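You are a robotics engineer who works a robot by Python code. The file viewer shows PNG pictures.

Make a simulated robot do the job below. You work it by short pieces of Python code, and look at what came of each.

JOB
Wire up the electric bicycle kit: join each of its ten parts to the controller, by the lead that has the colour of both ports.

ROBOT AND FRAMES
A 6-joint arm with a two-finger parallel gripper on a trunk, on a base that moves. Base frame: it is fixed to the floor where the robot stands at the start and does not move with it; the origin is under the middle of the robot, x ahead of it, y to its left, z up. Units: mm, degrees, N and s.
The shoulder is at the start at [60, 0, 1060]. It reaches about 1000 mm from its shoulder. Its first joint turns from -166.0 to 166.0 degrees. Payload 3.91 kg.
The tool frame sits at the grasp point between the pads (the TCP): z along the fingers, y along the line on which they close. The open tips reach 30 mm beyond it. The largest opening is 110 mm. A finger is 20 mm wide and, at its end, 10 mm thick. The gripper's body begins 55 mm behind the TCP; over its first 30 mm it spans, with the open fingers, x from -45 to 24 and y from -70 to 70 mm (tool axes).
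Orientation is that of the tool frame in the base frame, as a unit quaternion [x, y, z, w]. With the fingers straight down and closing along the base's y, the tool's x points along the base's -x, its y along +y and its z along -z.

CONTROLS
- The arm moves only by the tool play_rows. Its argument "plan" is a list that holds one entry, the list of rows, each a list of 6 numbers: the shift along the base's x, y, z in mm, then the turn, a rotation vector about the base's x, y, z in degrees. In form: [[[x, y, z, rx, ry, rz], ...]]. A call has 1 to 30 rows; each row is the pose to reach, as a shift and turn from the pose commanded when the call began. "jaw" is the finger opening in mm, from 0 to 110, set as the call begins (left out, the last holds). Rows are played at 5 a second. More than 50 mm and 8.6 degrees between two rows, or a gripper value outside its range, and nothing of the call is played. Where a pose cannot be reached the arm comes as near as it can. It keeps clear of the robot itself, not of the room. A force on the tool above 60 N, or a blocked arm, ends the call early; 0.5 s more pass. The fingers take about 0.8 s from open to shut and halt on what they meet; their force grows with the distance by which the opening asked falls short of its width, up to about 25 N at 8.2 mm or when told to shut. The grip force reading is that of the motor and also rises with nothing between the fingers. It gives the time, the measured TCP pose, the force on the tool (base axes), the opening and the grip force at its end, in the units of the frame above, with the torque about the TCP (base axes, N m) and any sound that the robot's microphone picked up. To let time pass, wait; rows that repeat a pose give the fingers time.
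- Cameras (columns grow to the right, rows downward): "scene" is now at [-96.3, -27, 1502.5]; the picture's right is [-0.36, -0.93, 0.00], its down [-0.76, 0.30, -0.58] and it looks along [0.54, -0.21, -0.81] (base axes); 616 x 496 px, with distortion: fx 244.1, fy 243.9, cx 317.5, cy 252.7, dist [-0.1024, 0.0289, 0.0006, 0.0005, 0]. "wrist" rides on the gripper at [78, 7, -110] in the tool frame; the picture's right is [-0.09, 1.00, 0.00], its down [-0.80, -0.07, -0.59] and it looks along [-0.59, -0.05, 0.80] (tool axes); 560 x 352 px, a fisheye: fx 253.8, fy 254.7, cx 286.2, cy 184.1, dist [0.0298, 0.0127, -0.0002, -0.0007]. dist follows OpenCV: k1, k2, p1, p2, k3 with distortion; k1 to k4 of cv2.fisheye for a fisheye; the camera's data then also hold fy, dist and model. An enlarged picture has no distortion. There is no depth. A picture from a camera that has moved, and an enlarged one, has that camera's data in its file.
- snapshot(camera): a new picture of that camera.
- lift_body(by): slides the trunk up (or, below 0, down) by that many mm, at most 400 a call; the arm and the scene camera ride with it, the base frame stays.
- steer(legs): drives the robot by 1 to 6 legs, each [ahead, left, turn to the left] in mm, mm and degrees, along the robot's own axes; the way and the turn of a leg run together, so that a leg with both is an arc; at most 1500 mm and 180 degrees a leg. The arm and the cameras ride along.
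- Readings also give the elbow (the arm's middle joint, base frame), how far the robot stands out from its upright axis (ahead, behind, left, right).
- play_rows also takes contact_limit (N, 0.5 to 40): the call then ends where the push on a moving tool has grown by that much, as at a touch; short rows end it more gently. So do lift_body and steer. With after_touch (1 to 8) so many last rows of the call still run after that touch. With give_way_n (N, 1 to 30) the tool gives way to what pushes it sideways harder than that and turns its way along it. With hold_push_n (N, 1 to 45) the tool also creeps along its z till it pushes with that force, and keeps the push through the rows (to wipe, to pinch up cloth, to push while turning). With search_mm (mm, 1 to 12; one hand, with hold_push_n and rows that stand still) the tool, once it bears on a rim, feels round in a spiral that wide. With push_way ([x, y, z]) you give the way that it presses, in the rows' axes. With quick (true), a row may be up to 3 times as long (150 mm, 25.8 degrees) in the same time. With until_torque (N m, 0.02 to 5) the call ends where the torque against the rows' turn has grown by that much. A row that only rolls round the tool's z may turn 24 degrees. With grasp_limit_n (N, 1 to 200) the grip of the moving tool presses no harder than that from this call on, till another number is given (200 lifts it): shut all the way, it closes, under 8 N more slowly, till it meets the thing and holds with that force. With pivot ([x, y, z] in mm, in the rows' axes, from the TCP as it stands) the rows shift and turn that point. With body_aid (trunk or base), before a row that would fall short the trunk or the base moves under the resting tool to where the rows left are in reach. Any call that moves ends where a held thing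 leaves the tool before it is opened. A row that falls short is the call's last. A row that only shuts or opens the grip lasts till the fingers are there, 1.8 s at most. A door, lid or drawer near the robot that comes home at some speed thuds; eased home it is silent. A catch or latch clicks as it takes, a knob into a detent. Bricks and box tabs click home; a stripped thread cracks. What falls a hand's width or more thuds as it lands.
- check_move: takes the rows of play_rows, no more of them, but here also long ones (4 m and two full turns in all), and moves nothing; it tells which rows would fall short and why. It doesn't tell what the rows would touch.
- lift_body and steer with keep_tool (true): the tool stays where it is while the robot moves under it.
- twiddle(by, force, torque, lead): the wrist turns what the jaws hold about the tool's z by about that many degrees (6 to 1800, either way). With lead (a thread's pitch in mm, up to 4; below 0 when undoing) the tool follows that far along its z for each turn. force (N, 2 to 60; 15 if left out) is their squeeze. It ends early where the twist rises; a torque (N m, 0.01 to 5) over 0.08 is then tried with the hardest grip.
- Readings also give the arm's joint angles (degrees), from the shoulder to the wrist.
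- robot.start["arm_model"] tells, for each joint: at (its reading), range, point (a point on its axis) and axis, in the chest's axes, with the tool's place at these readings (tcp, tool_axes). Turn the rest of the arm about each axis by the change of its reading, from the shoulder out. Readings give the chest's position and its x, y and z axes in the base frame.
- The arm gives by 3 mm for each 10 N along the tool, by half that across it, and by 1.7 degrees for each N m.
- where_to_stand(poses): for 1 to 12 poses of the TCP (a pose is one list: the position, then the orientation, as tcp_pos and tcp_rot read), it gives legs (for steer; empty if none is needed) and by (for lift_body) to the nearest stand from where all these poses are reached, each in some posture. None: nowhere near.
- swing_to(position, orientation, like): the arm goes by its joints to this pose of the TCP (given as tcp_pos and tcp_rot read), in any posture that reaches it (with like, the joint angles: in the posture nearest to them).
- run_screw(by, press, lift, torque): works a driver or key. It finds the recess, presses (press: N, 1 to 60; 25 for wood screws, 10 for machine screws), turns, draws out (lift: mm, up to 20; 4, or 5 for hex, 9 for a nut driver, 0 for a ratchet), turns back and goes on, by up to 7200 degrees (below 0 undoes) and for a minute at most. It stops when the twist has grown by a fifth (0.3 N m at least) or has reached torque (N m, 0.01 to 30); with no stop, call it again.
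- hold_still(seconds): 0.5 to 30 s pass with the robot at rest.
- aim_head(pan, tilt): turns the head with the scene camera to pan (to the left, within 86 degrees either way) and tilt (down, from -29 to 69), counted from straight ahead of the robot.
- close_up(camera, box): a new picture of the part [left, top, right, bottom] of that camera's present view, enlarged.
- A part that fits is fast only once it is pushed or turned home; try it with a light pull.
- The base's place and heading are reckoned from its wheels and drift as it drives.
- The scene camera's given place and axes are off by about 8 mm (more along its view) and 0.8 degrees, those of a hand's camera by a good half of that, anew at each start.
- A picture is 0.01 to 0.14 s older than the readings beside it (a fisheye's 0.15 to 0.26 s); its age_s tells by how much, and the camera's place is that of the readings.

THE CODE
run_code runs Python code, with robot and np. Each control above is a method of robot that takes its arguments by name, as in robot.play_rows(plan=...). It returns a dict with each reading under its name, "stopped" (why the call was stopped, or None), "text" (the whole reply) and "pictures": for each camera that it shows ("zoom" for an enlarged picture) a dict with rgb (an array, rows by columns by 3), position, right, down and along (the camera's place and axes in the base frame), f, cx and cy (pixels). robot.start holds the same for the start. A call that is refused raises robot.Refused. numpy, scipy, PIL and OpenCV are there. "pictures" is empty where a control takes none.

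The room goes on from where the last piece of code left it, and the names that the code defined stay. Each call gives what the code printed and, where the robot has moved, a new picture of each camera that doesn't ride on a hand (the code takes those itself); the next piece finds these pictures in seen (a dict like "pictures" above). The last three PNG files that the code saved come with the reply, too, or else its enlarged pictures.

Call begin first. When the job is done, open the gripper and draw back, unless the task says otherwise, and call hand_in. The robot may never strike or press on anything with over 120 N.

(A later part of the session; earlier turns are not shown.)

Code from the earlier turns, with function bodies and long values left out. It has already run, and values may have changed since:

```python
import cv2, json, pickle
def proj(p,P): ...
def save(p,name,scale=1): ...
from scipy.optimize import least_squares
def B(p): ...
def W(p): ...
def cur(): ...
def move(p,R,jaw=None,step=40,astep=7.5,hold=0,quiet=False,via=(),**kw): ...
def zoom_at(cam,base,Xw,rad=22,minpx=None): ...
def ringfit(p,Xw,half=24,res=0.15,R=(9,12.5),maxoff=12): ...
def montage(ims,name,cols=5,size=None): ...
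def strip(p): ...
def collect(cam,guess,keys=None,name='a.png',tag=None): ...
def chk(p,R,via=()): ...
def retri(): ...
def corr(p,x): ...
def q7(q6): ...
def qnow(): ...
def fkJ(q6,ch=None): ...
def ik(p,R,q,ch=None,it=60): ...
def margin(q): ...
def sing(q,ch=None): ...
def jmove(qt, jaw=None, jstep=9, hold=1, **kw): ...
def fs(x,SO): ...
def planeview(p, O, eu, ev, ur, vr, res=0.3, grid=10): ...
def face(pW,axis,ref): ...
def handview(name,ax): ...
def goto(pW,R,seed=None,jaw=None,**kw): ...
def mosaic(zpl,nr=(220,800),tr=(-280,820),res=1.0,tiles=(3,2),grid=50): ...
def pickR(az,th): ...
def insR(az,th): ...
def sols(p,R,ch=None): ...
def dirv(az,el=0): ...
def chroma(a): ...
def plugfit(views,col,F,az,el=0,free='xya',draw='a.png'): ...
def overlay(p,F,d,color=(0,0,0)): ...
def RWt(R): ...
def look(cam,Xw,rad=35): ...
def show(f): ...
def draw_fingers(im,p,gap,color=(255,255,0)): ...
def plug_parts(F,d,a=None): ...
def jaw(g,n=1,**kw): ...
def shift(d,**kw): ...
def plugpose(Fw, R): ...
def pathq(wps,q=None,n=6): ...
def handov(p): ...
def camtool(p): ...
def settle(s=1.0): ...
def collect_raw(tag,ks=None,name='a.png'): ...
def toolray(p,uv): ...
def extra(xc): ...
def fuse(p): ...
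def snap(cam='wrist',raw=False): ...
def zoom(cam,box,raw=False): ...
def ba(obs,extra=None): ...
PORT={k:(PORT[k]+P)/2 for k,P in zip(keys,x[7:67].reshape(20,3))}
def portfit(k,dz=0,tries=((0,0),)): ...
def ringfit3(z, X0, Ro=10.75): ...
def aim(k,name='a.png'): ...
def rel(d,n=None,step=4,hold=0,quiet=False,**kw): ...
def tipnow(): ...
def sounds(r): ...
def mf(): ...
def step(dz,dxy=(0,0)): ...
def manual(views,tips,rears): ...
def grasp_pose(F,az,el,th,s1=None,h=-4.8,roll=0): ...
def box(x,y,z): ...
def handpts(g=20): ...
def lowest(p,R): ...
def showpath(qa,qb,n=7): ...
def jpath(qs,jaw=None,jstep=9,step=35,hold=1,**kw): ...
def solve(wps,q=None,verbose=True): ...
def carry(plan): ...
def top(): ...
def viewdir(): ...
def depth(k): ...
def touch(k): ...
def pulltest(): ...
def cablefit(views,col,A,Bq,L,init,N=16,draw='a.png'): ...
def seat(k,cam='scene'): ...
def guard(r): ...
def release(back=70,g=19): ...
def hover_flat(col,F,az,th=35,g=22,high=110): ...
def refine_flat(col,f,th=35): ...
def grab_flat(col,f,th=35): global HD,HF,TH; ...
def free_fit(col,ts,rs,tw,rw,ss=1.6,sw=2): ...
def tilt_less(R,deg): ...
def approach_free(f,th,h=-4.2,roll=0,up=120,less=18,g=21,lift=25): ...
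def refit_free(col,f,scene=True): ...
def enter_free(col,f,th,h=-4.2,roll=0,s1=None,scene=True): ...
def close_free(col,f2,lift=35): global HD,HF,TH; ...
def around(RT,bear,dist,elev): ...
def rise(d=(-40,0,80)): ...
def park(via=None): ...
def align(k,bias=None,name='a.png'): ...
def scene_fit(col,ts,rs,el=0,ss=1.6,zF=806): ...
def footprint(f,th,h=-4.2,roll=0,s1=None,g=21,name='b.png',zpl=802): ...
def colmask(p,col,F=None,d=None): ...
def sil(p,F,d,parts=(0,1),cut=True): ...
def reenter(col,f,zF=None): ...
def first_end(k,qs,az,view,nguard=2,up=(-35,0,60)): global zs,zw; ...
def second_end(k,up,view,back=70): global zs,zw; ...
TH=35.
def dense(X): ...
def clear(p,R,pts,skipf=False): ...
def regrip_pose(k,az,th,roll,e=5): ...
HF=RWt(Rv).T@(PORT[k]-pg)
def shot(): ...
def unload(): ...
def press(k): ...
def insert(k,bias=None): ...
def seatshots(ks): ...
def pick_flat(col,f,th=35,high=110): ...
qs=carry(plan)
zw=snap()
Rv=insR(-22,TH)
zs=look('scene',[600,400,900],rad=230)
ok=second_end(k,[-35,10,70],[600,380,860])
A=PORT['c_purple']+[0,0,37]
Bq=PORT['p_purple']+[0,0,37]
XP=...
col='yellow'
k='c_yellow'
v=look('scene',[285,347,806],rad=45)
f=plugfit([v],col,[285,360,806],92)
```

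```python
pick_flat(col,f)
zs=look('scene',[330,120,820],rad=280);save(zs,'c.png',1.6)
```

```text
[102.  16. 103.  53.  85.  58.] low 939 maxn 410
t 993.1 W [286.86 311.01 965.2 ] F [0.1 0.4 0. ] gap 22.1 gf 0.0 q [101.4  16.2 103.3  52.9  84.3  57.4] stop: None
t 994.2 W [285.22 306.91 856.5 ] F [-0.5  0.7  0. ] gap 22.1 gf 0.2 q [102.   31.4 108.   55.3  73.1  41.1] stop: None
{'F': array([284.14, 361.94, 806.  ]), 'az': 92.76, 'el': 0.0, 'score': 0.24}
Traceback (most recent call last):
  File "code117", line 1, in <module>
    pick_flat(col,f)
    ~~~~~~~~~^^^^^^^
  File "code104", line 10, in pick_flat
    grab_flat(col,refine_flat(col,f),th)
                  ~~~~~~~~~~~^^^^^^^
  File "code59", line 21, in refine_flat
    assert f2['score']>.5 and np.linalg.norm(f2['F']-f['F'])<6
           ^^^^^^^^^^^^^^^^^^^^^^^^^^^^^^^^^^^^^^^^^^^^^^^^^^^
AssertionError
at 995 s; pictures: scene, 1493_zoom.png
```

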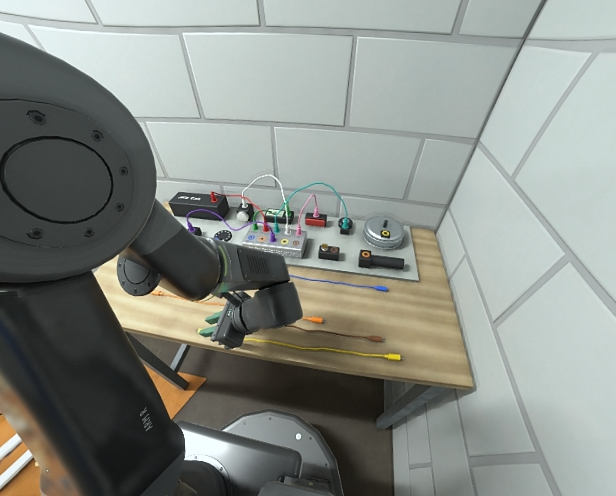

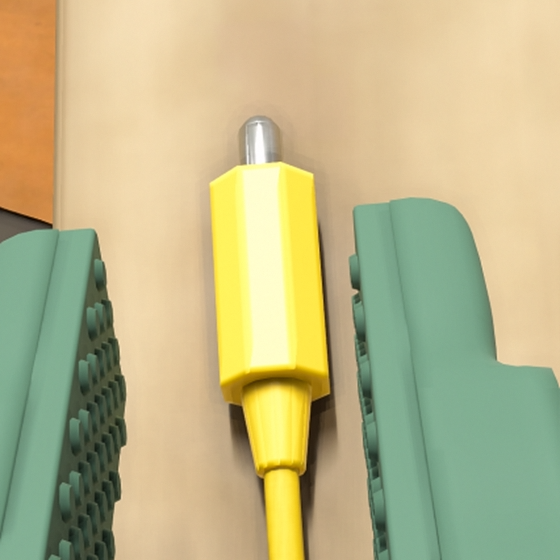

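```python
zw=look('wrist',f['F']-dirv(f['az'])*13,rad=32)
hsv=cv2.cvtColor(zw['rgb'].astype(np.float32)/255,cv2.COLOR_RGB2HSV)
for (u,v_) in [(265,270),(230,270),(305,270),(265,430),(285,520),(150,150),(400,100),(335,350),(200,350)]: print((u,v_),zw['rgb'][v_,u],hsv[v_,u].round(2))
```

```text
(265, 270) [228 225 181] [56.17  0.21  0.89]
(230, 270) [228 216  82] [55.07  0.64  0.89]
(305, 270) [229 207  64] [52.    0.72  0.9 ]
(265, 430) [228 217  88] [55.29  0.61  0.89]
(285, 520) [230 214  87] [53.29  0.62  0.9 ]
(150, 150) [217 195 156] [38.36  0.28  0.85]
(400, 100) [201 178 138] [38.1   0.31  0.79]
(335, 350) [149 133 107] [37.14  0.28  0.58]
(200, 350) [192 166 128] [35.62  0.33  0.75]
at 995 s; pictures: 1496_zoom.png
```

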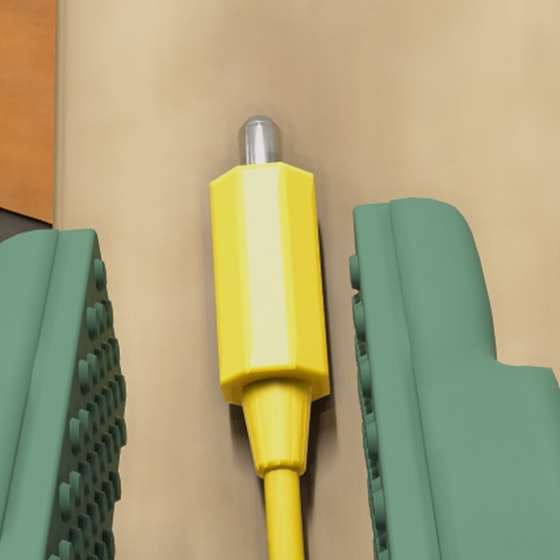

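```python
_colmask2=colmask
GL={'yellow':(50,68,.1,.7)}
def colmask(p,col,F=None,d=None):
    m=_colmask2(p,col,F,d)
    if col in GL and GLARE:
        a,b,s0,v0=GL[col]
        hsv=cv2.cvtColor(cv2.GaussianBlur(p['rgb'],(0,0),0.8).astype(np.float32)/255,cv2.COLOR_RGB2HSV)
        m=np.maximum(m,((hsv[...,0]>a)&(hsv[...,0]<b)&(hsv[...,1]>s0)&(hsv[...,2]>v0)).astype(m.dtype))
    return m
GLARE=True
f=refine_flat(col,f)
grab_flat(col,f,35)
zs=look('scene',[330,120,820],rad=280);save(zs,'c.png',1.6)
```

```text
{'F': array([284.12, 362.42, 806.  ]), 'az': 92.73, 'el': 0.0, 'score': 0.88}
{'F': array([284.57, 361.75, 806.  ]), 'az': 92.72, 'el': 0.0, 'score': 0.86}
corr [ -0.64  -2.29 -12.97]
corner z 799.6365446923528 True
{'F': array([283.76, 362.14, 805.64]), 'az': 92.73, 'el': 0.0, 'score': 0.84}
in hand [ 4.05 -0.55 39.6 ] [ 0.57 -0.    0.82]
t 1001.5 W [286.72 326.49 826.3 ] F [-1.6 -0.1  0.8] gap 11.5 gf 24.5 q [ 99.6  35.9 109.2  59.3  68.5  36.6] stop: None
t 1002.8 W [286.52 322.72 860.5 ] F [-0.2 -0.1 -0.2] gap 11.4 gf 25.2 q [ 99.9  30.2 108.6  57.1  71.9  42.2] stop: None
slip [ 0.58 -0.49]
finger end above the face 5.032712751413517 TH 34.992089594099355
at 1003 s; pictures: scene, a.png, c.png
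```

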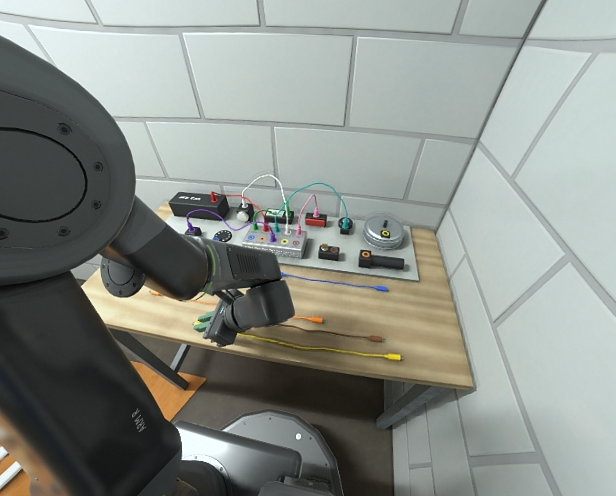

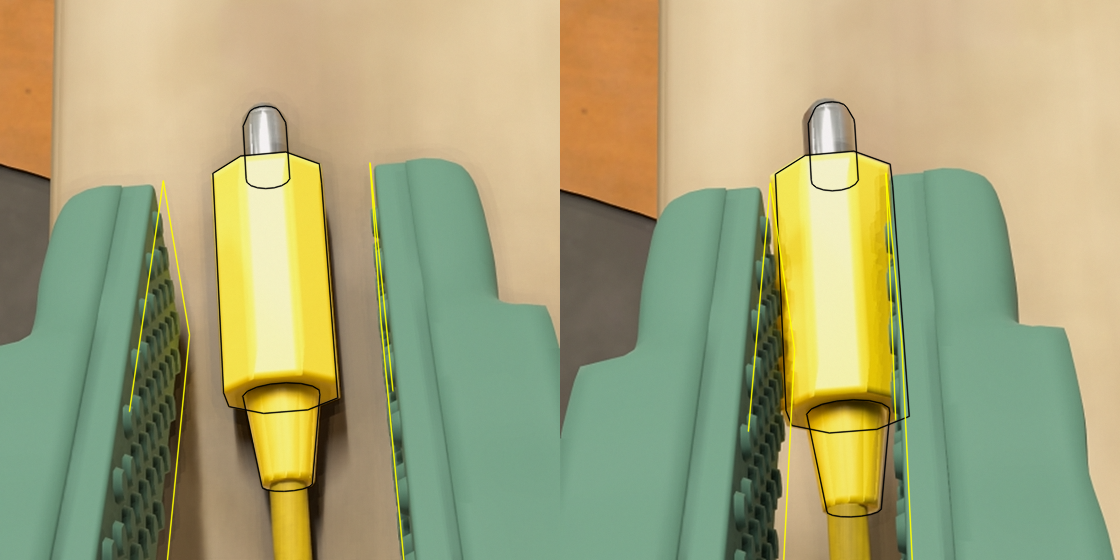

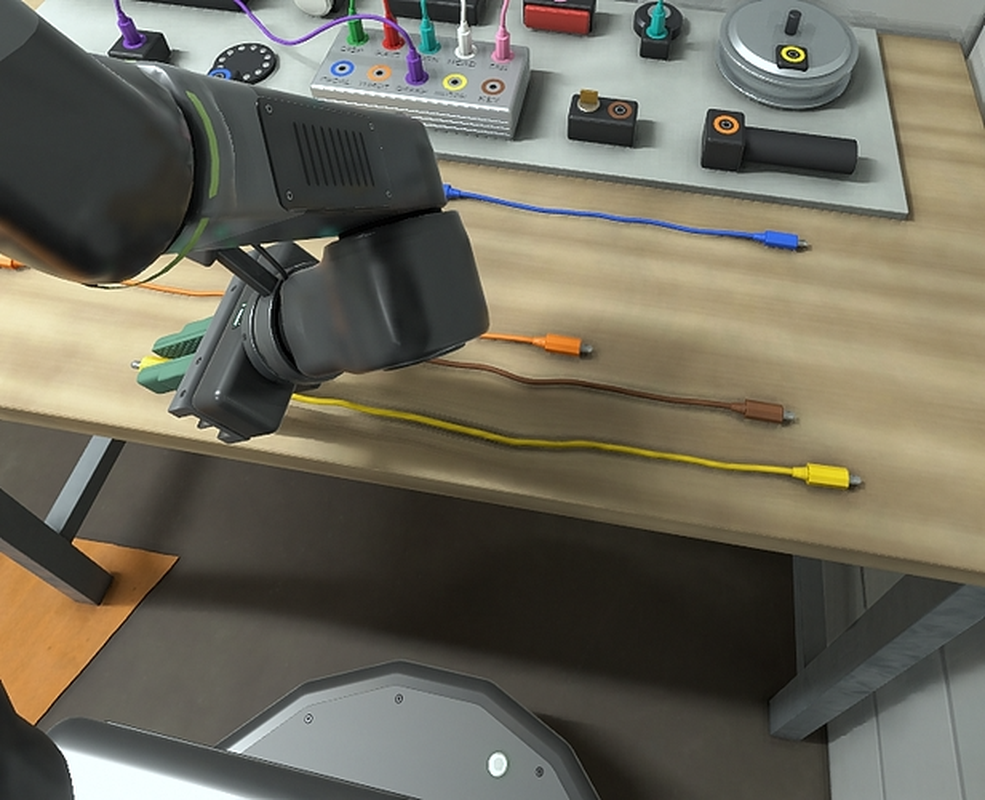

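```python
plan=[([290,335,930],-87,-48),([300,240,1070],-87,-28),([312,110,1170],-85,-5),([325,20,1240],-80,12),([460,-10,1250],-85,15),([490,20,1170],-75,15),([520,110,1090],-55,20),([545,200,1000],-30,25),([575,220,920],-12,TH),(PORT[k]+[-4,0,32],-8,TH)]
qs=carry(plan)
for q in qs:
    p,R,J,pts=fkJ(q);print([W(x).round(0) for x in pts])
print(W(seen['scene']['position']))
```

```text
[ 99.  16. 103.  47.  80.  61.] sing 115 lowz 835 maxn 354
[101.   5.  83.  27.  98.  78.] sing 123 lowz 926 maxn 369
[105.   8.  63.   5. 110.  71.] sing 127 lowz 1072 maxn 373
[108.  12.  51. -11. 111.  57.] sing 107 lowz 1179 maxn 381
Traceback (most recent call last):
  File "code120", line 2, in <module>
    qs=carry(plan)
  File "code49", line 33, in carry
    def carry(plan): return solve([(plugpose(P,insR(a,t)),insR(a,t)) for P,a,t in plan])
                            ~~~~~^^^^^^^^^^^^^^^^^^^^^^^^^^^^^^^^^^^^^^^^^^^^^^^^^^^^^^^
  File "code49", line 27, in solve
    assert best is not None,('no ik',p,qq)
           ^^^^^^^^^^^^^^^^
AssertionError: ('no ik', array([ 459.46,   -3.88, 1289.85]), array([105.13,  35.06,  18.75, -16.18, 119.61,  60.37]))
at 1003 s; pictures: none, as the robot has not moved
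```

```python
plan=[([290,335,930],-87,-48),([300,240,1070],-87,-28),([312,110,1170],-85,-5),([325,20,1235],-80,22),([455,-10,1235],-72,35),([490,20,1160],-70,30),([520,110,1085],-55,25),([545,200,1000],-30,25),([575,220,920],-12,TH),(PORT[k]+[-4,0,32],-8,TH)]
qs=carry(plan)
for q in qs:
    p,R,J,pts=fkJ(q);print([W(x).round(0) for x in pts])
print(W(seen['scene']['position']))
```

```text
[ 99.  16. 103.  47.  80.  61.] sing 115 lowz 835 maxn 354
[101.   5.  83.  27.  98.  78.] sing 123 lowz 926 maxn 369
[105.   8.  63.   5. 110.  71.] sing 127 lowz 1072 maxn 373
[103.   9.  59. -21. 102.  60.] sing 109 lowz 1179 maxn 378
[ 99.  21.  51. -31.  90.  57.] sing 92 lowz 1240 maxn 498
[ 96.  24.  57. -27.  85.  62.] sing 92 lowz 1166 maxn 534
[ 89.  24.  66. -21.  76.  58.] sing 97 lowz 1092 maxn 557
[ 82.  25.  78. -18.  58.  44.] sing 90 lowz 1007 maxn 564
[ 82.  28.  91. -23.  29.  36.] sing 46 lowz 925 maxn 585
[ 83.  33.  91. -21.  23.  31.] sing 37 lowz 889 maxn 597
[array([-26., 250., 742.]), array([-25., 250., 922.]), array([  42.,  239., 1349.]), array([ 118.,  226., 1250.]), array([ 300.,  150., 1091.]), array([ 297.,  202., 1044.])]
[array([-26., 250., 742.]), array([-25., 250., 922.]), array([ -36.,  252., 1354.]), array([  78.,  228., 1307.]), array([ 306.,  121., 1284.]), array([ 305.,  154., 1223.])]
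[array([-26., 250., 742.]), array([-25., 250., 922.]), array([ -13.,  246., 1354.]), array([ 107.,  212., 1343.]), array([ 314.,   84., 1414.]), array([ 314.,   91., 1344.])]
[array([-26., 250., 742.]), array([-25., 250., 922.]), array([ -10.,  246., 1354.]), array([ 112.,  217., 1351.]), array([ 310.,  106., 1464.]), array([ 314.,   81., 1399.])]
[array([-26., 250., 742.]), array([-25., 250., 922.]), array([  79.,  233., 1341.]), array([ 203.,  212., 1330.]), array([ 413.,  120., 1438.]), array([ 425.,   82., 1381.])]
[array([-26., 250., 742.]), array([-25., 250., 922.]), array([ 101.,  234., 1335.]), array([ 222.,  219., 1305.]), array([ 449.,  132., 1374.]), array([ 461.,   99., 1314.])]
[array([-26., 250., 742.]), array([-25., 250., 922.]), array([ 102.,  250., 1335.]), array([ 218.,  251., 1285.]), array([ 463.,  192., 1309.]), array([ 480.,  167., 1246.])]
[array([-26., 250., 742.]), array([-25., 250., 922.]), array([ 109.,  267., 1333.]), array([ 210.,  280., 1259.]), array([ 459.,  250., 1224.]), array([ 484.,  235., 1161.])]
[array([-26., 250., 742.]), array([-25., 250., 922.]), array([ 135.,  270., 1323.]), array([ 210.,  280., 1222.]), array([ 441.,  249., 1123.]), array([ 480.,  240., 1066.])]
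[array([-26., 250., 742.]), array([-25., 250., 922.]), array([ 164.,  270., 1310.]), array([ 231.,  278., 1205.]), array([ 453.,  241., 1087.]), array([ 492.,  235., 1030.])]
[  58.55   34.45 1376.3 ]
at 1003 s; pictures: none, as the robot has not moved
```

```python
guard(jpath(qs[:2],step=20));guard(jpath(qs[2:4],step=14,jstep=4));settle(1.0)
zs=look('scene',[330,-60,900],rad=300);save(zs,'c.png',1.6)
zw=snap();save(zw,'b.png',2)
```

```text
t 1007.1 W [ 301.08  218.16 1101.4 ] F [-0.1 -0.8 -0.9] gap 11.4 gf 24.8 q [101.1   5.3  83.1  27.   98.4  77.5] stop: None
t 1011.7 W [ 322.3    32.27 1273.7 ] F [-0.2 -0.5 -0.3] gap 11.4 gf 24.4 q [102.8   8.6  59.3 -20.3 102.1  60.2] stop: None
at 1013 s; pictures: scene, c.png, b.png
```

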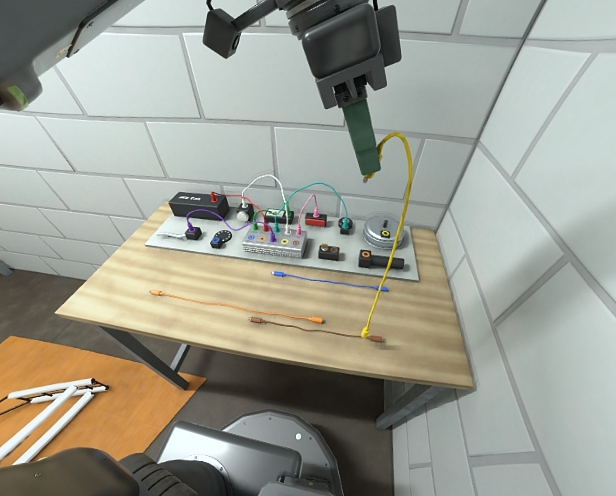

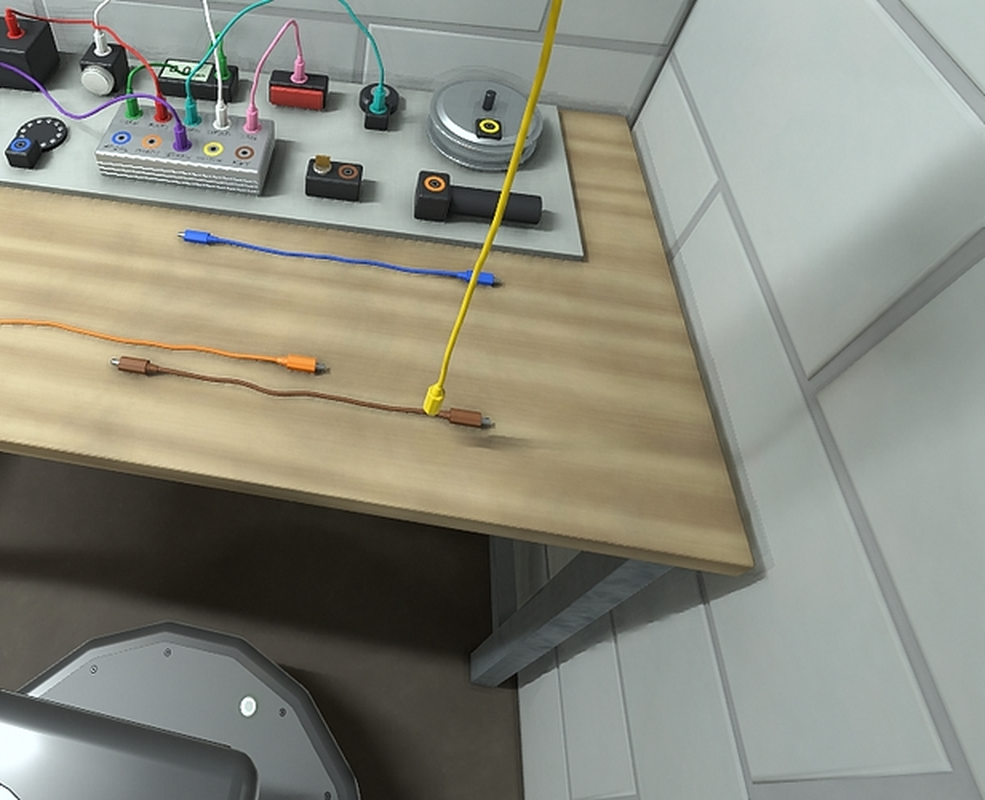

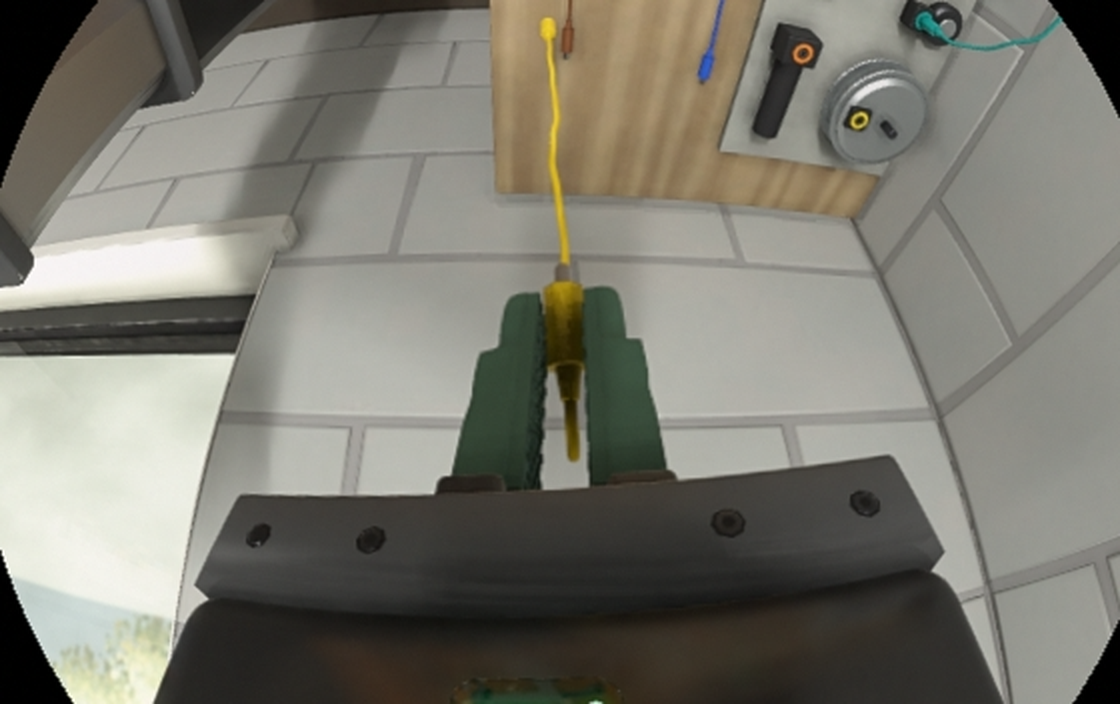

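```python
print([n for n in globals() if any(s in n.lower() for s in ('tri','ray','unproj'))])
def tri2(obs,x0):
    s=least_squares(lambda x:np.concatenate([(proj(p,B(x[None]))[0]-np.array(uv))/p['f'] for p,uv in obs])*500,np.array(x0,float));return s.x,s.fun
print(tri2([(zs,(434/1.6,400/1.6)),(zw,(548/2,28/2))],[320,-40,860]))
print(W(cur()[0]+cur()[1]@HF))
```

```text
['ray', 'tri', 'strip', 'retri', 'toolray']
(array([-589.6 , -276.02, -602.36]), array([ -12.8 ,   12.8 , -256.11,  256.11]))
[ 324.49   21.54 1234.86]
at 1013 s; pictures: none, as the robot has not moved
```

```python
def tri2(obs,x0):
    s=least_squares(lambda x:np.concatenate([(np.ravel(proj(p,B(x[None])))-np.array(uv))/p['f'] for p,uv in obs])*500,np.array(x0,float));return s.x,s.fun
print(tri2([(zs,(434/1.6,400/1.6)),(zw,(548/2,28/2))],[320,-40,860]))
```

```text
(array([323.59, -32.15, 874.4 ]), array([ 0.29, -0.13, -0.1 , -0.27]))
at 1013 s; pictures: none, as the robot has not moved
```

```python
plan=[([435,-68,1235],-80,35),([440,-62,1188],-80,33),([465,-5,1150],-78,30),([500,85,1085],-65,25),([540,175,1000],-35,25),([572,220,925],-12,TH),(PORT[k]+[-4,0,32],-8,TH)]
qs=carry(plan)
guard(jpath(qs[:1],step=8));settle(1.5)
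guard(jpath(qs[1:4],step=10));settle(.5)
zs=look('scene',[480,0,880],rad=260);save(zs,'c.png',1.6)
```

```text
[105.  23.  48. -31.  92.  58.] sing 89 lowz 1240 maxn 485
[105.  23.  55. -29.  87.  62.] sing 89 lowz 1193 maxn 490
[ 99.  23.  59. -28.  86.  67.] sing 95 lowz 1156 maxn 515
[ 91.  23.  67. -23.  79.  66.] sing 99 lowz 1092 maxn 544
[ 84.  25.  78. -19.  59.  47.] sing 90 lowz 1007 maxn 560
[ 82.  28.  91. -23.  29.  36.] sing 47 lowz 930 maxn 582
[ 83.  33.  91. -21.  23.  31.] sing 38 lowz 889 maxn 597
t 1016.8 W [ 430.65  -49.57 1270.9 ] F [ 0.  -0.4 -0.6] gap 11.4 gf 25.0 q [105.3  23.1  47.9 -31.1  91.4  58. ] stop: None
t 1024.3 W [ 496.83   96.72 1125.3 ] F [ 0.   0.6 -0.1] gap 11.4 gf 25.2 q [ 91.   23.5  66.5 -22.5  79.1  66. ] stop: None
at 1025 s; pictures: scene, c.png
```

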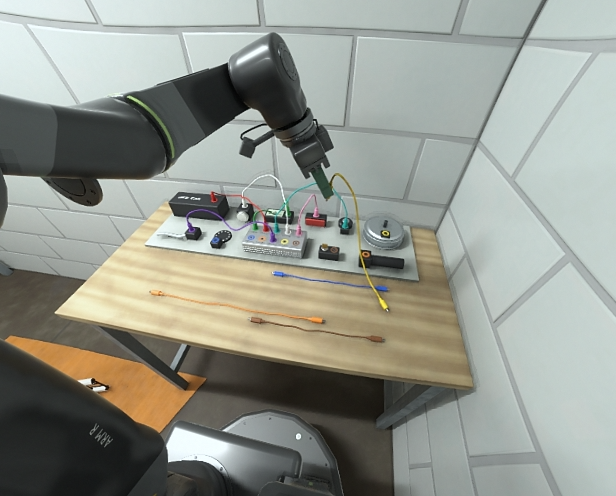

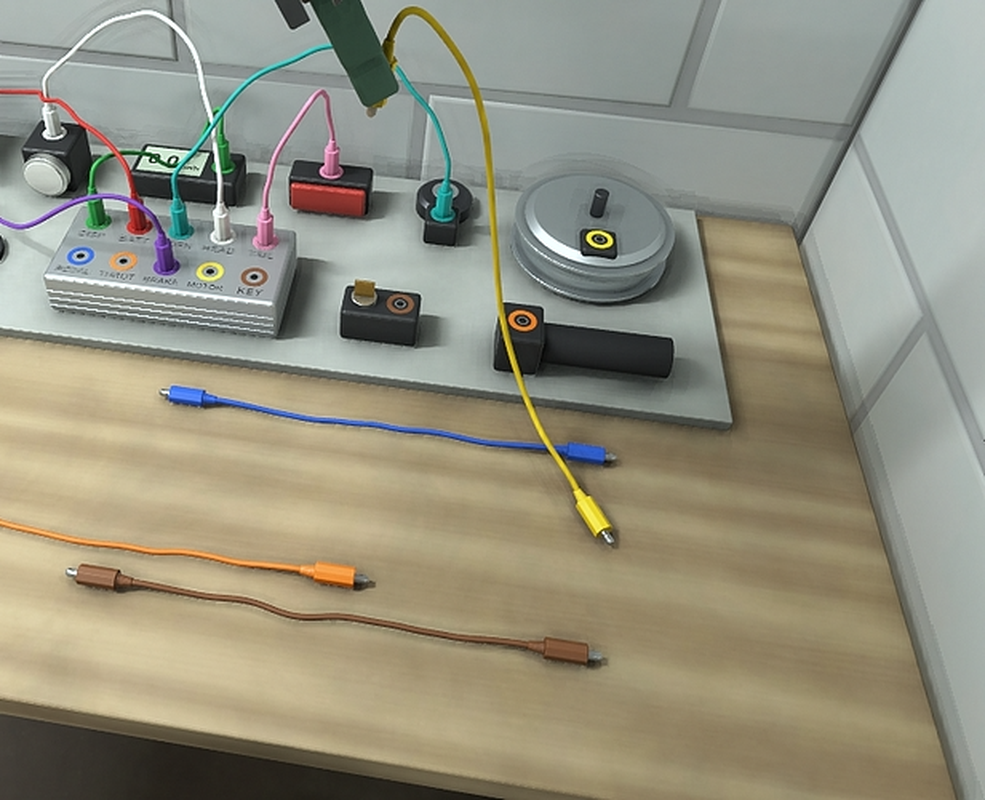

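```python
guard(jpath(qs[4:5],step=15));guard(jpath(qs[5:],step=10,contact_limit=4))
Rv=insR(-8,TH);move(plugpose(PORT[k]+[0,0,22],Rv),Rv,hold=2);settle(.5)
X,tip,z=aim(k)
zs=look('scene',[520,80,860],rad=200);save(zs,'c.png',1.6)
```

```text
t 1027.2 W [ 528.39  183.64 1039.3 ] F [ 0.2  0.  -0.6] gap 11.4 gf 25.2 q [ 84.   24.6  78.3 -18.7  58.7  47.5] stop: None
t 1033.0 W [569.07 225.35 918.8 ] F [-0.1  0.3 -0.4] gap 11.4 gf 25.2 q [ 83.1  32.8  91.  -21.   23.5  31.1] stop: None
t 1033.6 W [574.41 223.56 911.2 ] F [-0.2  0.4 -0.4] gap 11.4 gf 25.4 q [ 83.4  34.   90.9 -21.7  22.4  31.5] stop: None
port: plane [ 0.79 -0.98  0.  ] 3d [ 0.92 -1.01 -0.07] n 120 | tip-port3d [-0.29  0.11 14.28] tip-map [ 0.63 -0.9  14.21] axis [-0. -0. -1.]
at 1034 s; pictures: scene, a.png, c.png
```

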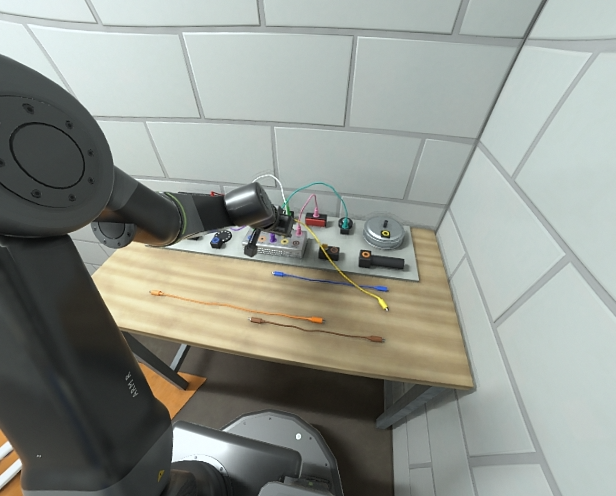

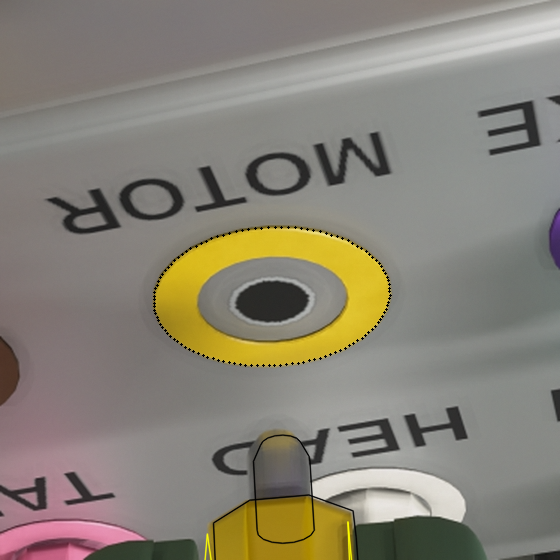

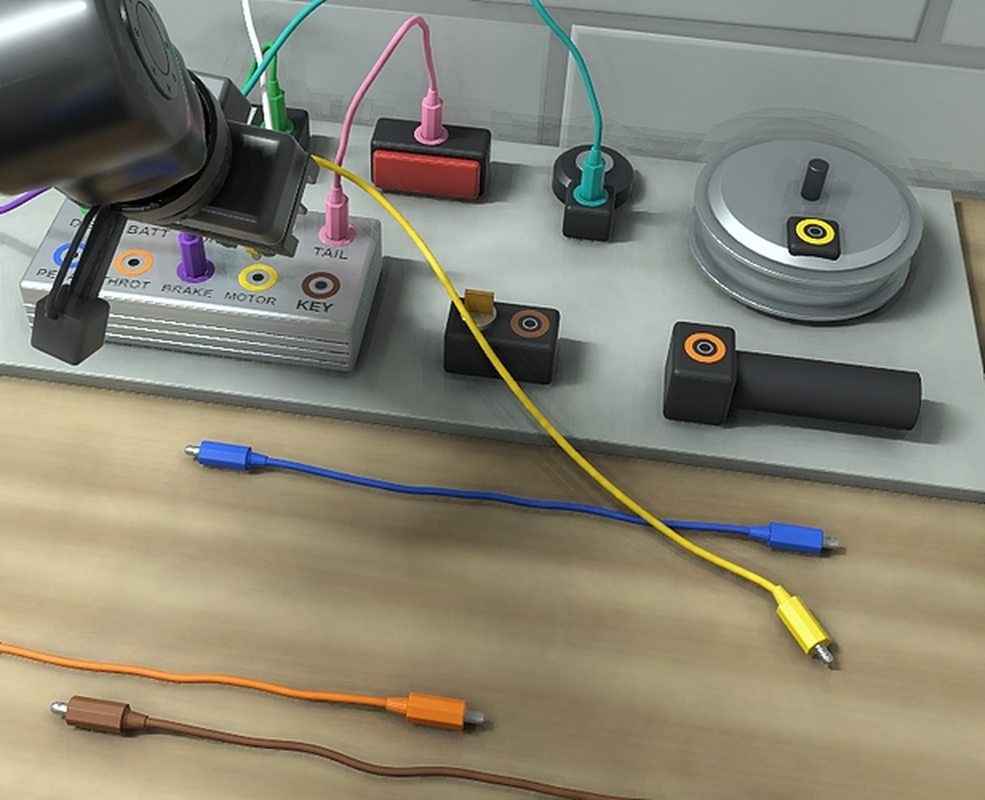

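```python
ok=insert(k)
if ok:
    release();rise((-35,0,60));settle(.5)
zw=snap();save(zw,'b.png',2)
zs=look('scene',[520,60,850],rad=190);save(zs,'c.png',1.6)
```

```text
port: plane [ 0.79 -0.98  0.  ] 3d [ 0.94 -1.02 -0.08] n 120 | tip-port3d [-0.36 -0.28 14.3 ] tip-map [ 0.57 -1.3  14.21] axis [-0. -0. -1.]
port: plane [ 0.25 -1.37  0.  ] 3d [ 1.51 -1.64 -0.76] n 112 | tip-port3d [-0.33  0.06  3.86] tip-map [ 1.18 -1.57  3.09] axis [-0. -0. -1.]
touch: tip [ 0.76 -0.37 -3.19] F [ 0.62 -1.05 -1.41] stopped []
  dz -4 tip [ 0.5  -0.82 -2.73] F [-0.92 -1.45  6.79] []
  dz -1.8 tip [ 0.08 -1.71 -5.12] F [-1.4  -1.65  9.31] []
  dz -1.8 tip [ 1.17 -0.79 -6.17] F [-0.63 -1.5  10.84] []
  dz -1.8 tip [ 1.11 -2.37 -8.84] F [-1.49 -1.46  8.99] []
  dz -1.8 tip [-0.01 -1.33 -9.34] F [-1.76 -2.23 10.48] ['heard: snap']
  dz -1.8 tip [-0.1  -1.29 -9.35] F [-2.   -2.1  13.91] []
  dz -1.8 tip [-0.01 -1.15 -9.38] F [-2.58 -1.85 17.57] []
  dz 6.0 tip [ 0.05 -1.3  -9.34] F [-0.9  -1.59  5.44] []
  dz 1.4 tip [ 0.05 -1.3  -9.34] F [-0.38 -1.76  3.02] []
final tip [ 0.09 -1.15 -9.82] ok True
t 1050.4 W [573.3  223.37 885.  ] F [ 0.6  0.4 -0.2] gap 19.5 gf 0.0 q [ 83.6  36.1  93.4 -26.7  17.8  36.9] stop: None
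t 1053.7 W [532.39 229.79 943.4 ] F [0.1 0.6 0.1] gap 19.5 gf 0.0 q [ 82.   26.7  96.2 -21.9  24.3  32.7] stop: None
t 1056.9 W [ 497.94  230.11 1002.1 ] F [ 0.8 -0.3  0.5] gap 19.5 gf 0.0 q [ 81.1  18.   96.1 -17.3  32.8  27.9] stop: None
at 1057 s; pictures: scene, a.png, b.png, c.png
```

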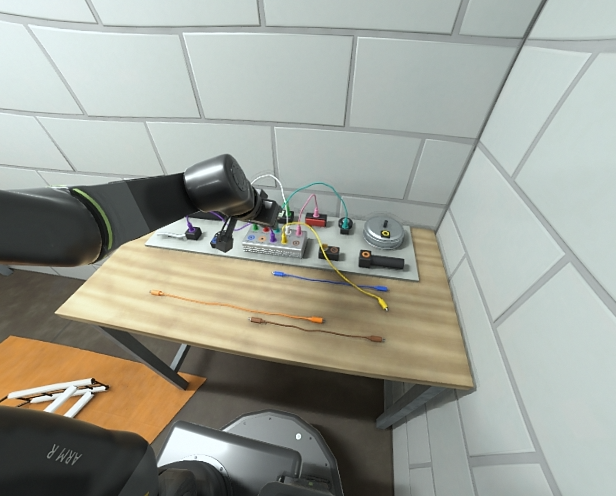

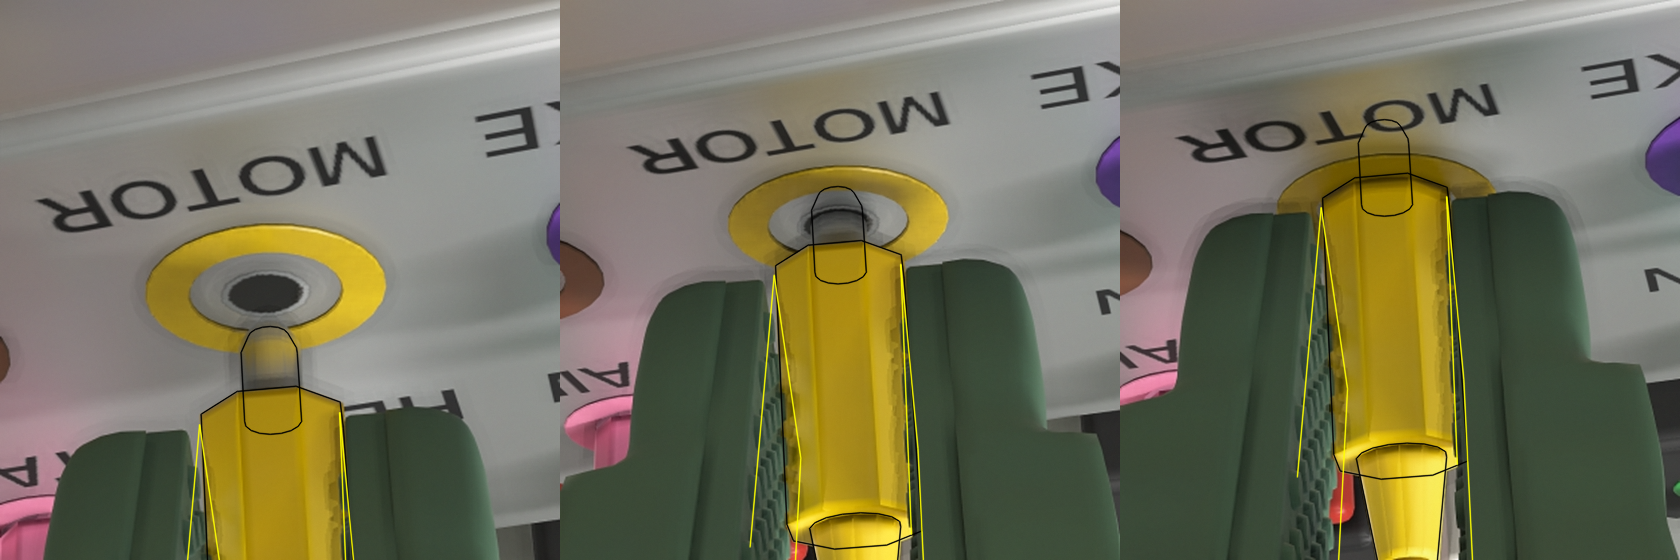

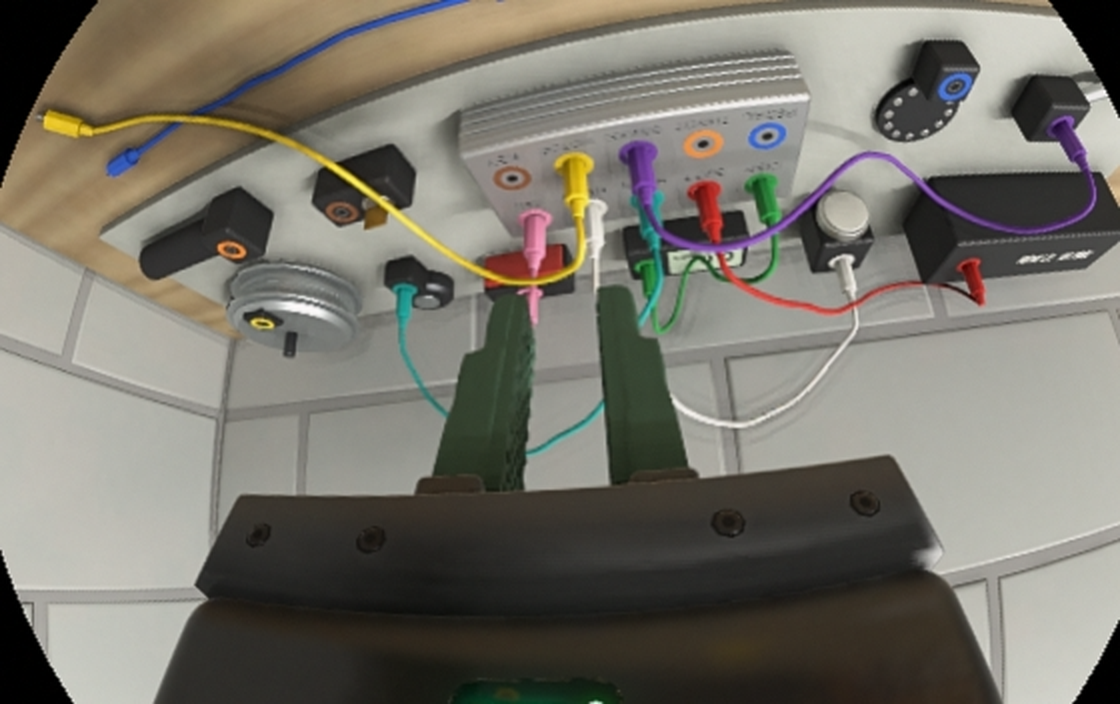

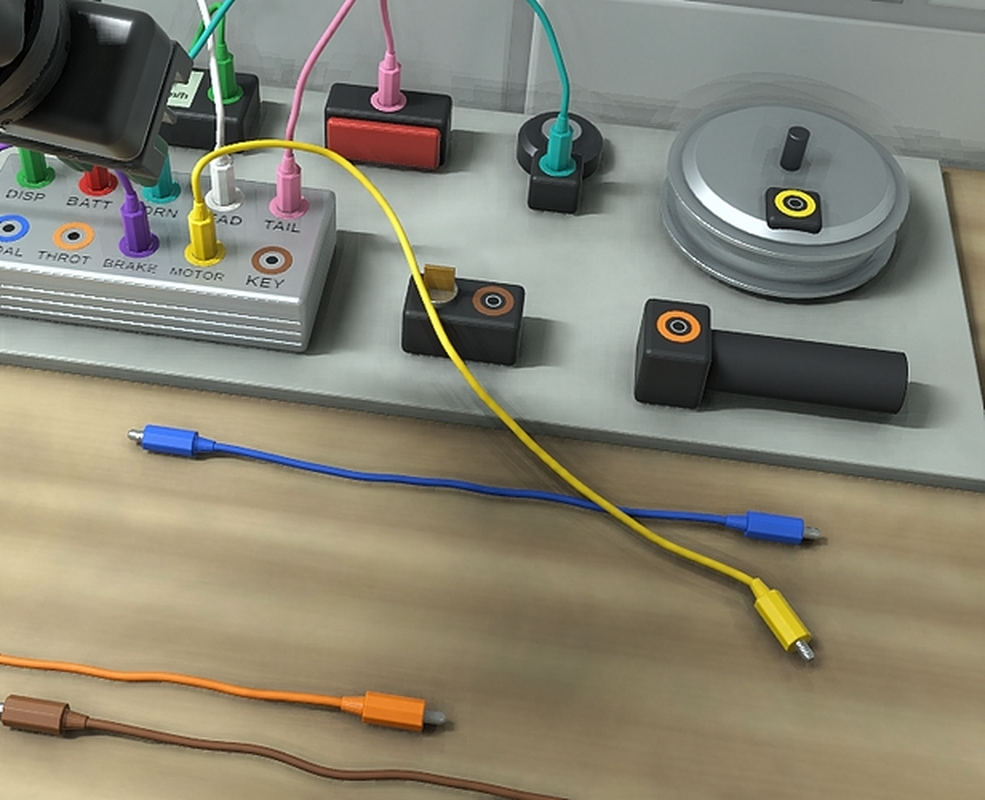

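```python
f=scene_fit(col,(811,657),(763,590),el=0)
for th in (38,):
    p,R=grasp_pose(f['F'],f['az'],0,th,h=-5.2)
    P=W(B(p)+handpts()@R.T);print(th,P[P[:,0]>535].round(0))
    print(solve([(p,R)]))
    pp,RR,J,pts=fkJ(solve([(p,R)],verbose=False)[0]);print([W(x).round(0) for x in pts])
```

```text
[441.16 -93.62 806.  ] -146.7160828570389 38.46727508640453
{'F': array([439.53, -93.67, 806.  ]), 'az': -145.59, 'el': 0.0, 'score': 0.99}
38 [[547. -88. 843.]
 [578. -66. 872.]
 [555. -83. 909.]
 [544. -52. 829.]
 [567. -36. 851.]
 [539.   5. 851.]]
[105.  64.  58. -38.  96. -41.] sing 52 lowz 801 maxn 584
[array([105.31,  64.25,  57.58, -37.62,  95.75, -41.07])]
[array([-25., 250., 742.]), array([-25., 250., 922.]), array([ 327.,  149., 1153.]), array([ 396.,  130., 1049.]), array([601.,  17., 953.]), array([556., -14., 910.])]
at 1057 s; pictures: a.png
```

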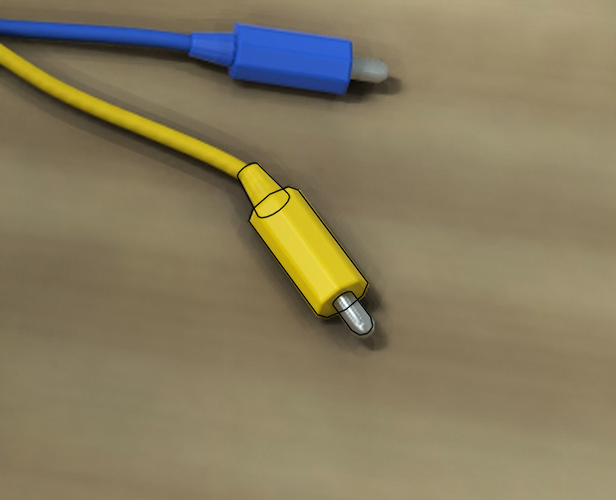

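```python
for th in (44,47,50):
    p,R=grasp_pose(f['F'],f['az'],0,th,h=-5.2)
    P=W(B(p)+handpts()@R.T);print(th,P[P[:,0]>530].round(0).tolist())
    q=solve([(p,R)])[0];pp,RR,J,pts=fkJ(q);print([W(x).round(0) for x in pts[-2:]])
    # throttle housing corners in tool axes
    C=np.array([[567,-10,852],[567,-45,852],[603,-10,852],[603,-45,852],[570,-100,845],[575,55,844]],float);print(((B(C)-B(p))@R).round(0).tolist())
```

```text
44 [[544.0, -90.0, 850.0], [573.0, -70.0, 884.0], [547.0, -88.0, 917.0], [542.0, -53.0, 838.0], [564.0, -39.0, 863.0], [536.0, 2.0, 863.0]]
[106.  62.  59. -34.  92. -42.] sing 52 lowz 801 maxn 578
[array([589.,   8., 971.]), array([547., -20., 923.])]
[[-66.0, -3.0, -102.0], [-52.0, -32.0, -88.0], [-87.0, -23.0, -123.0], [-73.0, -52.0, -109.0], [-38.0, -79.0, -62.0], [-102.0, 46.0, -127.0]]
47 [[543.0, -91.0, 854.0], [570.0, -72.0, 889.0], [542.0, -91.0, 921.0], [541.0, -54.0, 843.0], [562.0, -40.0, 869.0], [533.0, 1.0, 869.0]]
[107.  61.  60. -32.  89. -42.] sing 52 lowz 801 maxn 576
[array([582.,   4., 980.]), array([542., -23., 928.])]
[[-72.0, -3.0, -98.0], [-58.0, -32.0, -85.0], [-94.0, -23.0, -118.0], [-80.0, -52.0, -105.0], [-42.0, -79.0, -60.0], [-110.0, 46.0, -122.0]]
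50 [[541.0, -92.0, 858.0], [566.0, -75.0, 894.0], [537.0, -95.0, 924.0], [540.0, -55.0, 847.0], [559.0, -42.0, 875.0], [531.0, -1.0, 875.0]]
[107.  59.  61. -31.  87. -43.] sing 52 lowz 801 maxn 573
[array([574.,  -1., 987.]), array([537., -27., 934.])]
[[-79.0, -3.0, -94.0], [-63.0, -32.0, -82.0], [-101.0, -23.0, -113.0], [-86.0, -52.0, -101.0], [-46.0, -79.0, -58.0], [-117.0, 46.0, -116.0]]
at 1057 s; pictures: none, as the robot has not moved
```

```python
approach_free(f,47,h=-5.2,less=12,g=21,up=120,lift=45)
f=refit_free(col,f)
footprint(f,47,h=-5.2)
zs=look('scene',[520,-40,850],rad=150);save(zs,'c.png',1.6)
```

```text
[ 81.  15.  91. -15.  40.  25.] sing 52 lowz 972 maxn 528
[107.  50.  50. -24.  99. -52.] sing 62 lowz 944 maxn 578
[105.  57.  55. -30.  95. -46.] sing 99 lowz 856 maxn 587
[105.  60.  56. -32.  94. -44.] sing 101 lowz 826 maxn 589
t 1060.8 W [483.53 -61.58 976.3 ] F [ 0.2 -0.1 -0.1] gap 21.3 gf 0.1 q [106.9  49.5  50.4 -24.2  99.6 -51.9] stop: None
t 1066.1 W [484.17 -61.53 853.4 ] F [ 0.4 -0.5 -0.8] gap 21.3 gf 0.1 q [105.   60.3  55.9 -31.8  93.8 -43.6] stop: None
{'F': array([439.91, -94.5 , 804.74]), 'az': -145.53, 'el': -0.54, 'score': 0.92}
[[449.94 -74.87 799.72]
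 [443.71 -65.81 799.72]]
[[ 461.82  -92.19  799.72]
 [ 468.05 -101.26  799.72]]
at 1067 s; pictures: scene, a.png, b.png, c.png
```

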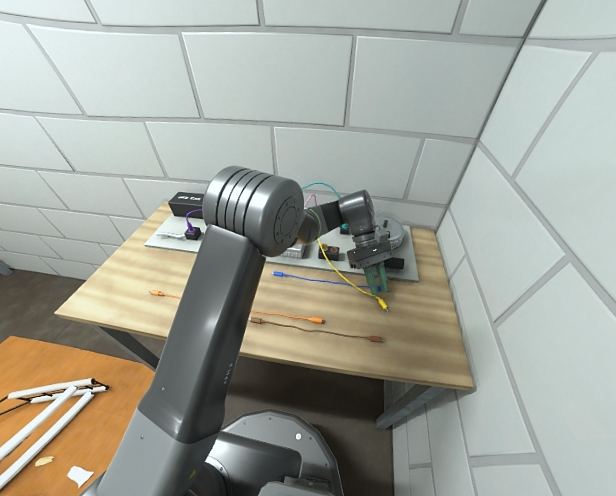

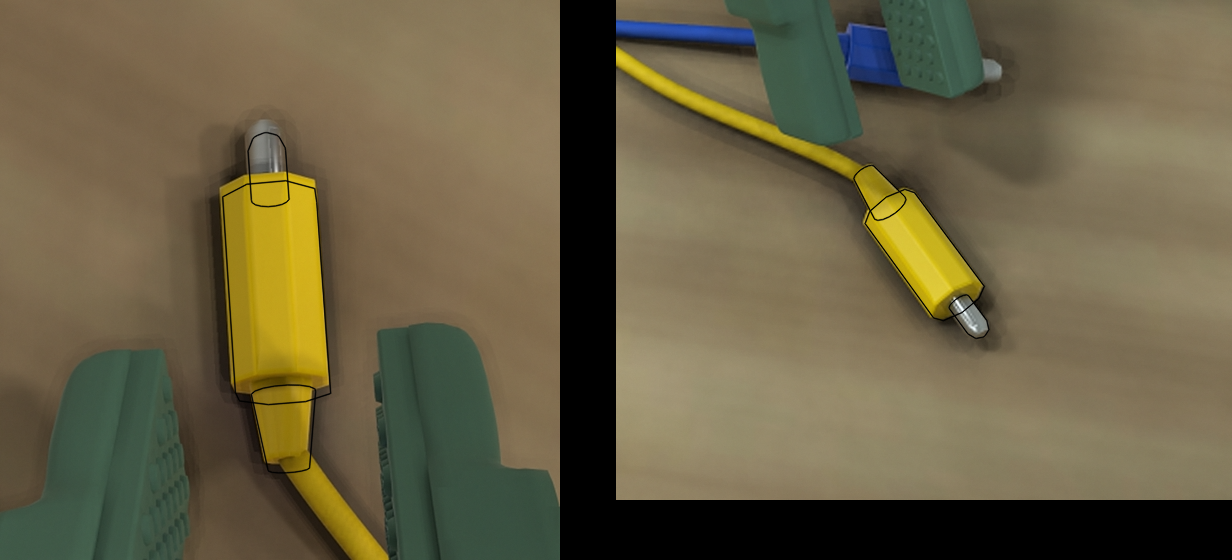

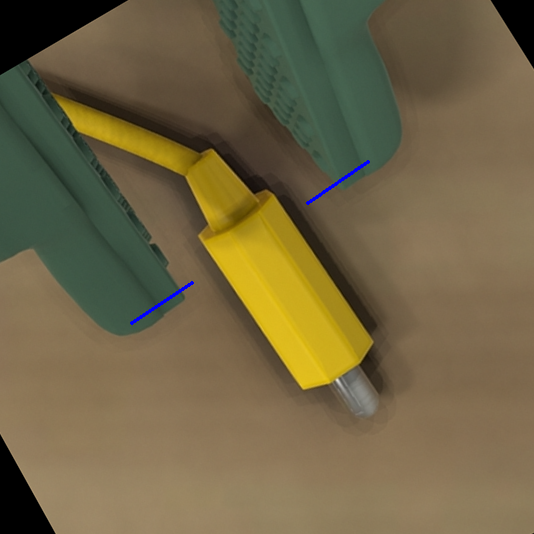

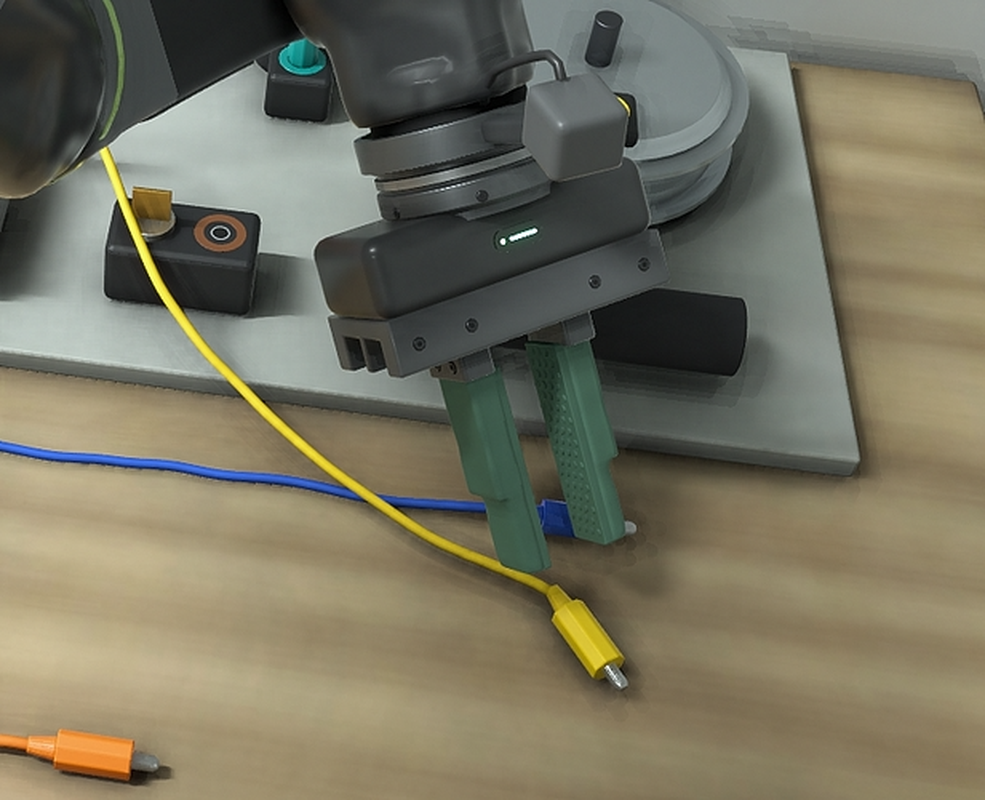

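```python
f['F'][2]=806;f['el']=0
grab_flat(col,f,47)
zs=look('scene',[540,30,860],rad=200);save(zs,'c.png',1.6)
```

```text
{'F': array([439.86, -95.35, 806.  ]), 'az': -145.69, 'el': 0.0, 'score': 0.94}
corr [ -1.49  -0.23 -14.32]
corner z 800.1036360749798 True
{'F': array([439.37, -95.85, 806.1 ]), 'az': -146.24, 'el': 0.0, 'score': 0.47}
in hand [ 7.91 -0.61 38.48] [0.73 0.01 0.68]
t 1073.5 W [465.74 -77.56 829.1 ] F [-0.3 -0.9  0.5] gap 11.5 gf 25.2 q [106.7  60.6  59.8 -32.4  89.6 -42.7] stop: None
t 1074.9 W [468.8  -73.72 863.4 ] F [ 0.  -0.7 -0.5] gap 11.5 gf 25.4 q [106.5  58.2  58.4 -32.3  92.9 -44.5] stop: None
slip [ 0.6  -0.23]
finger end above the face 4.848312533576733 TH 47.04252619562453
at 1075 s; pictures: scene, a.png, c.png
```

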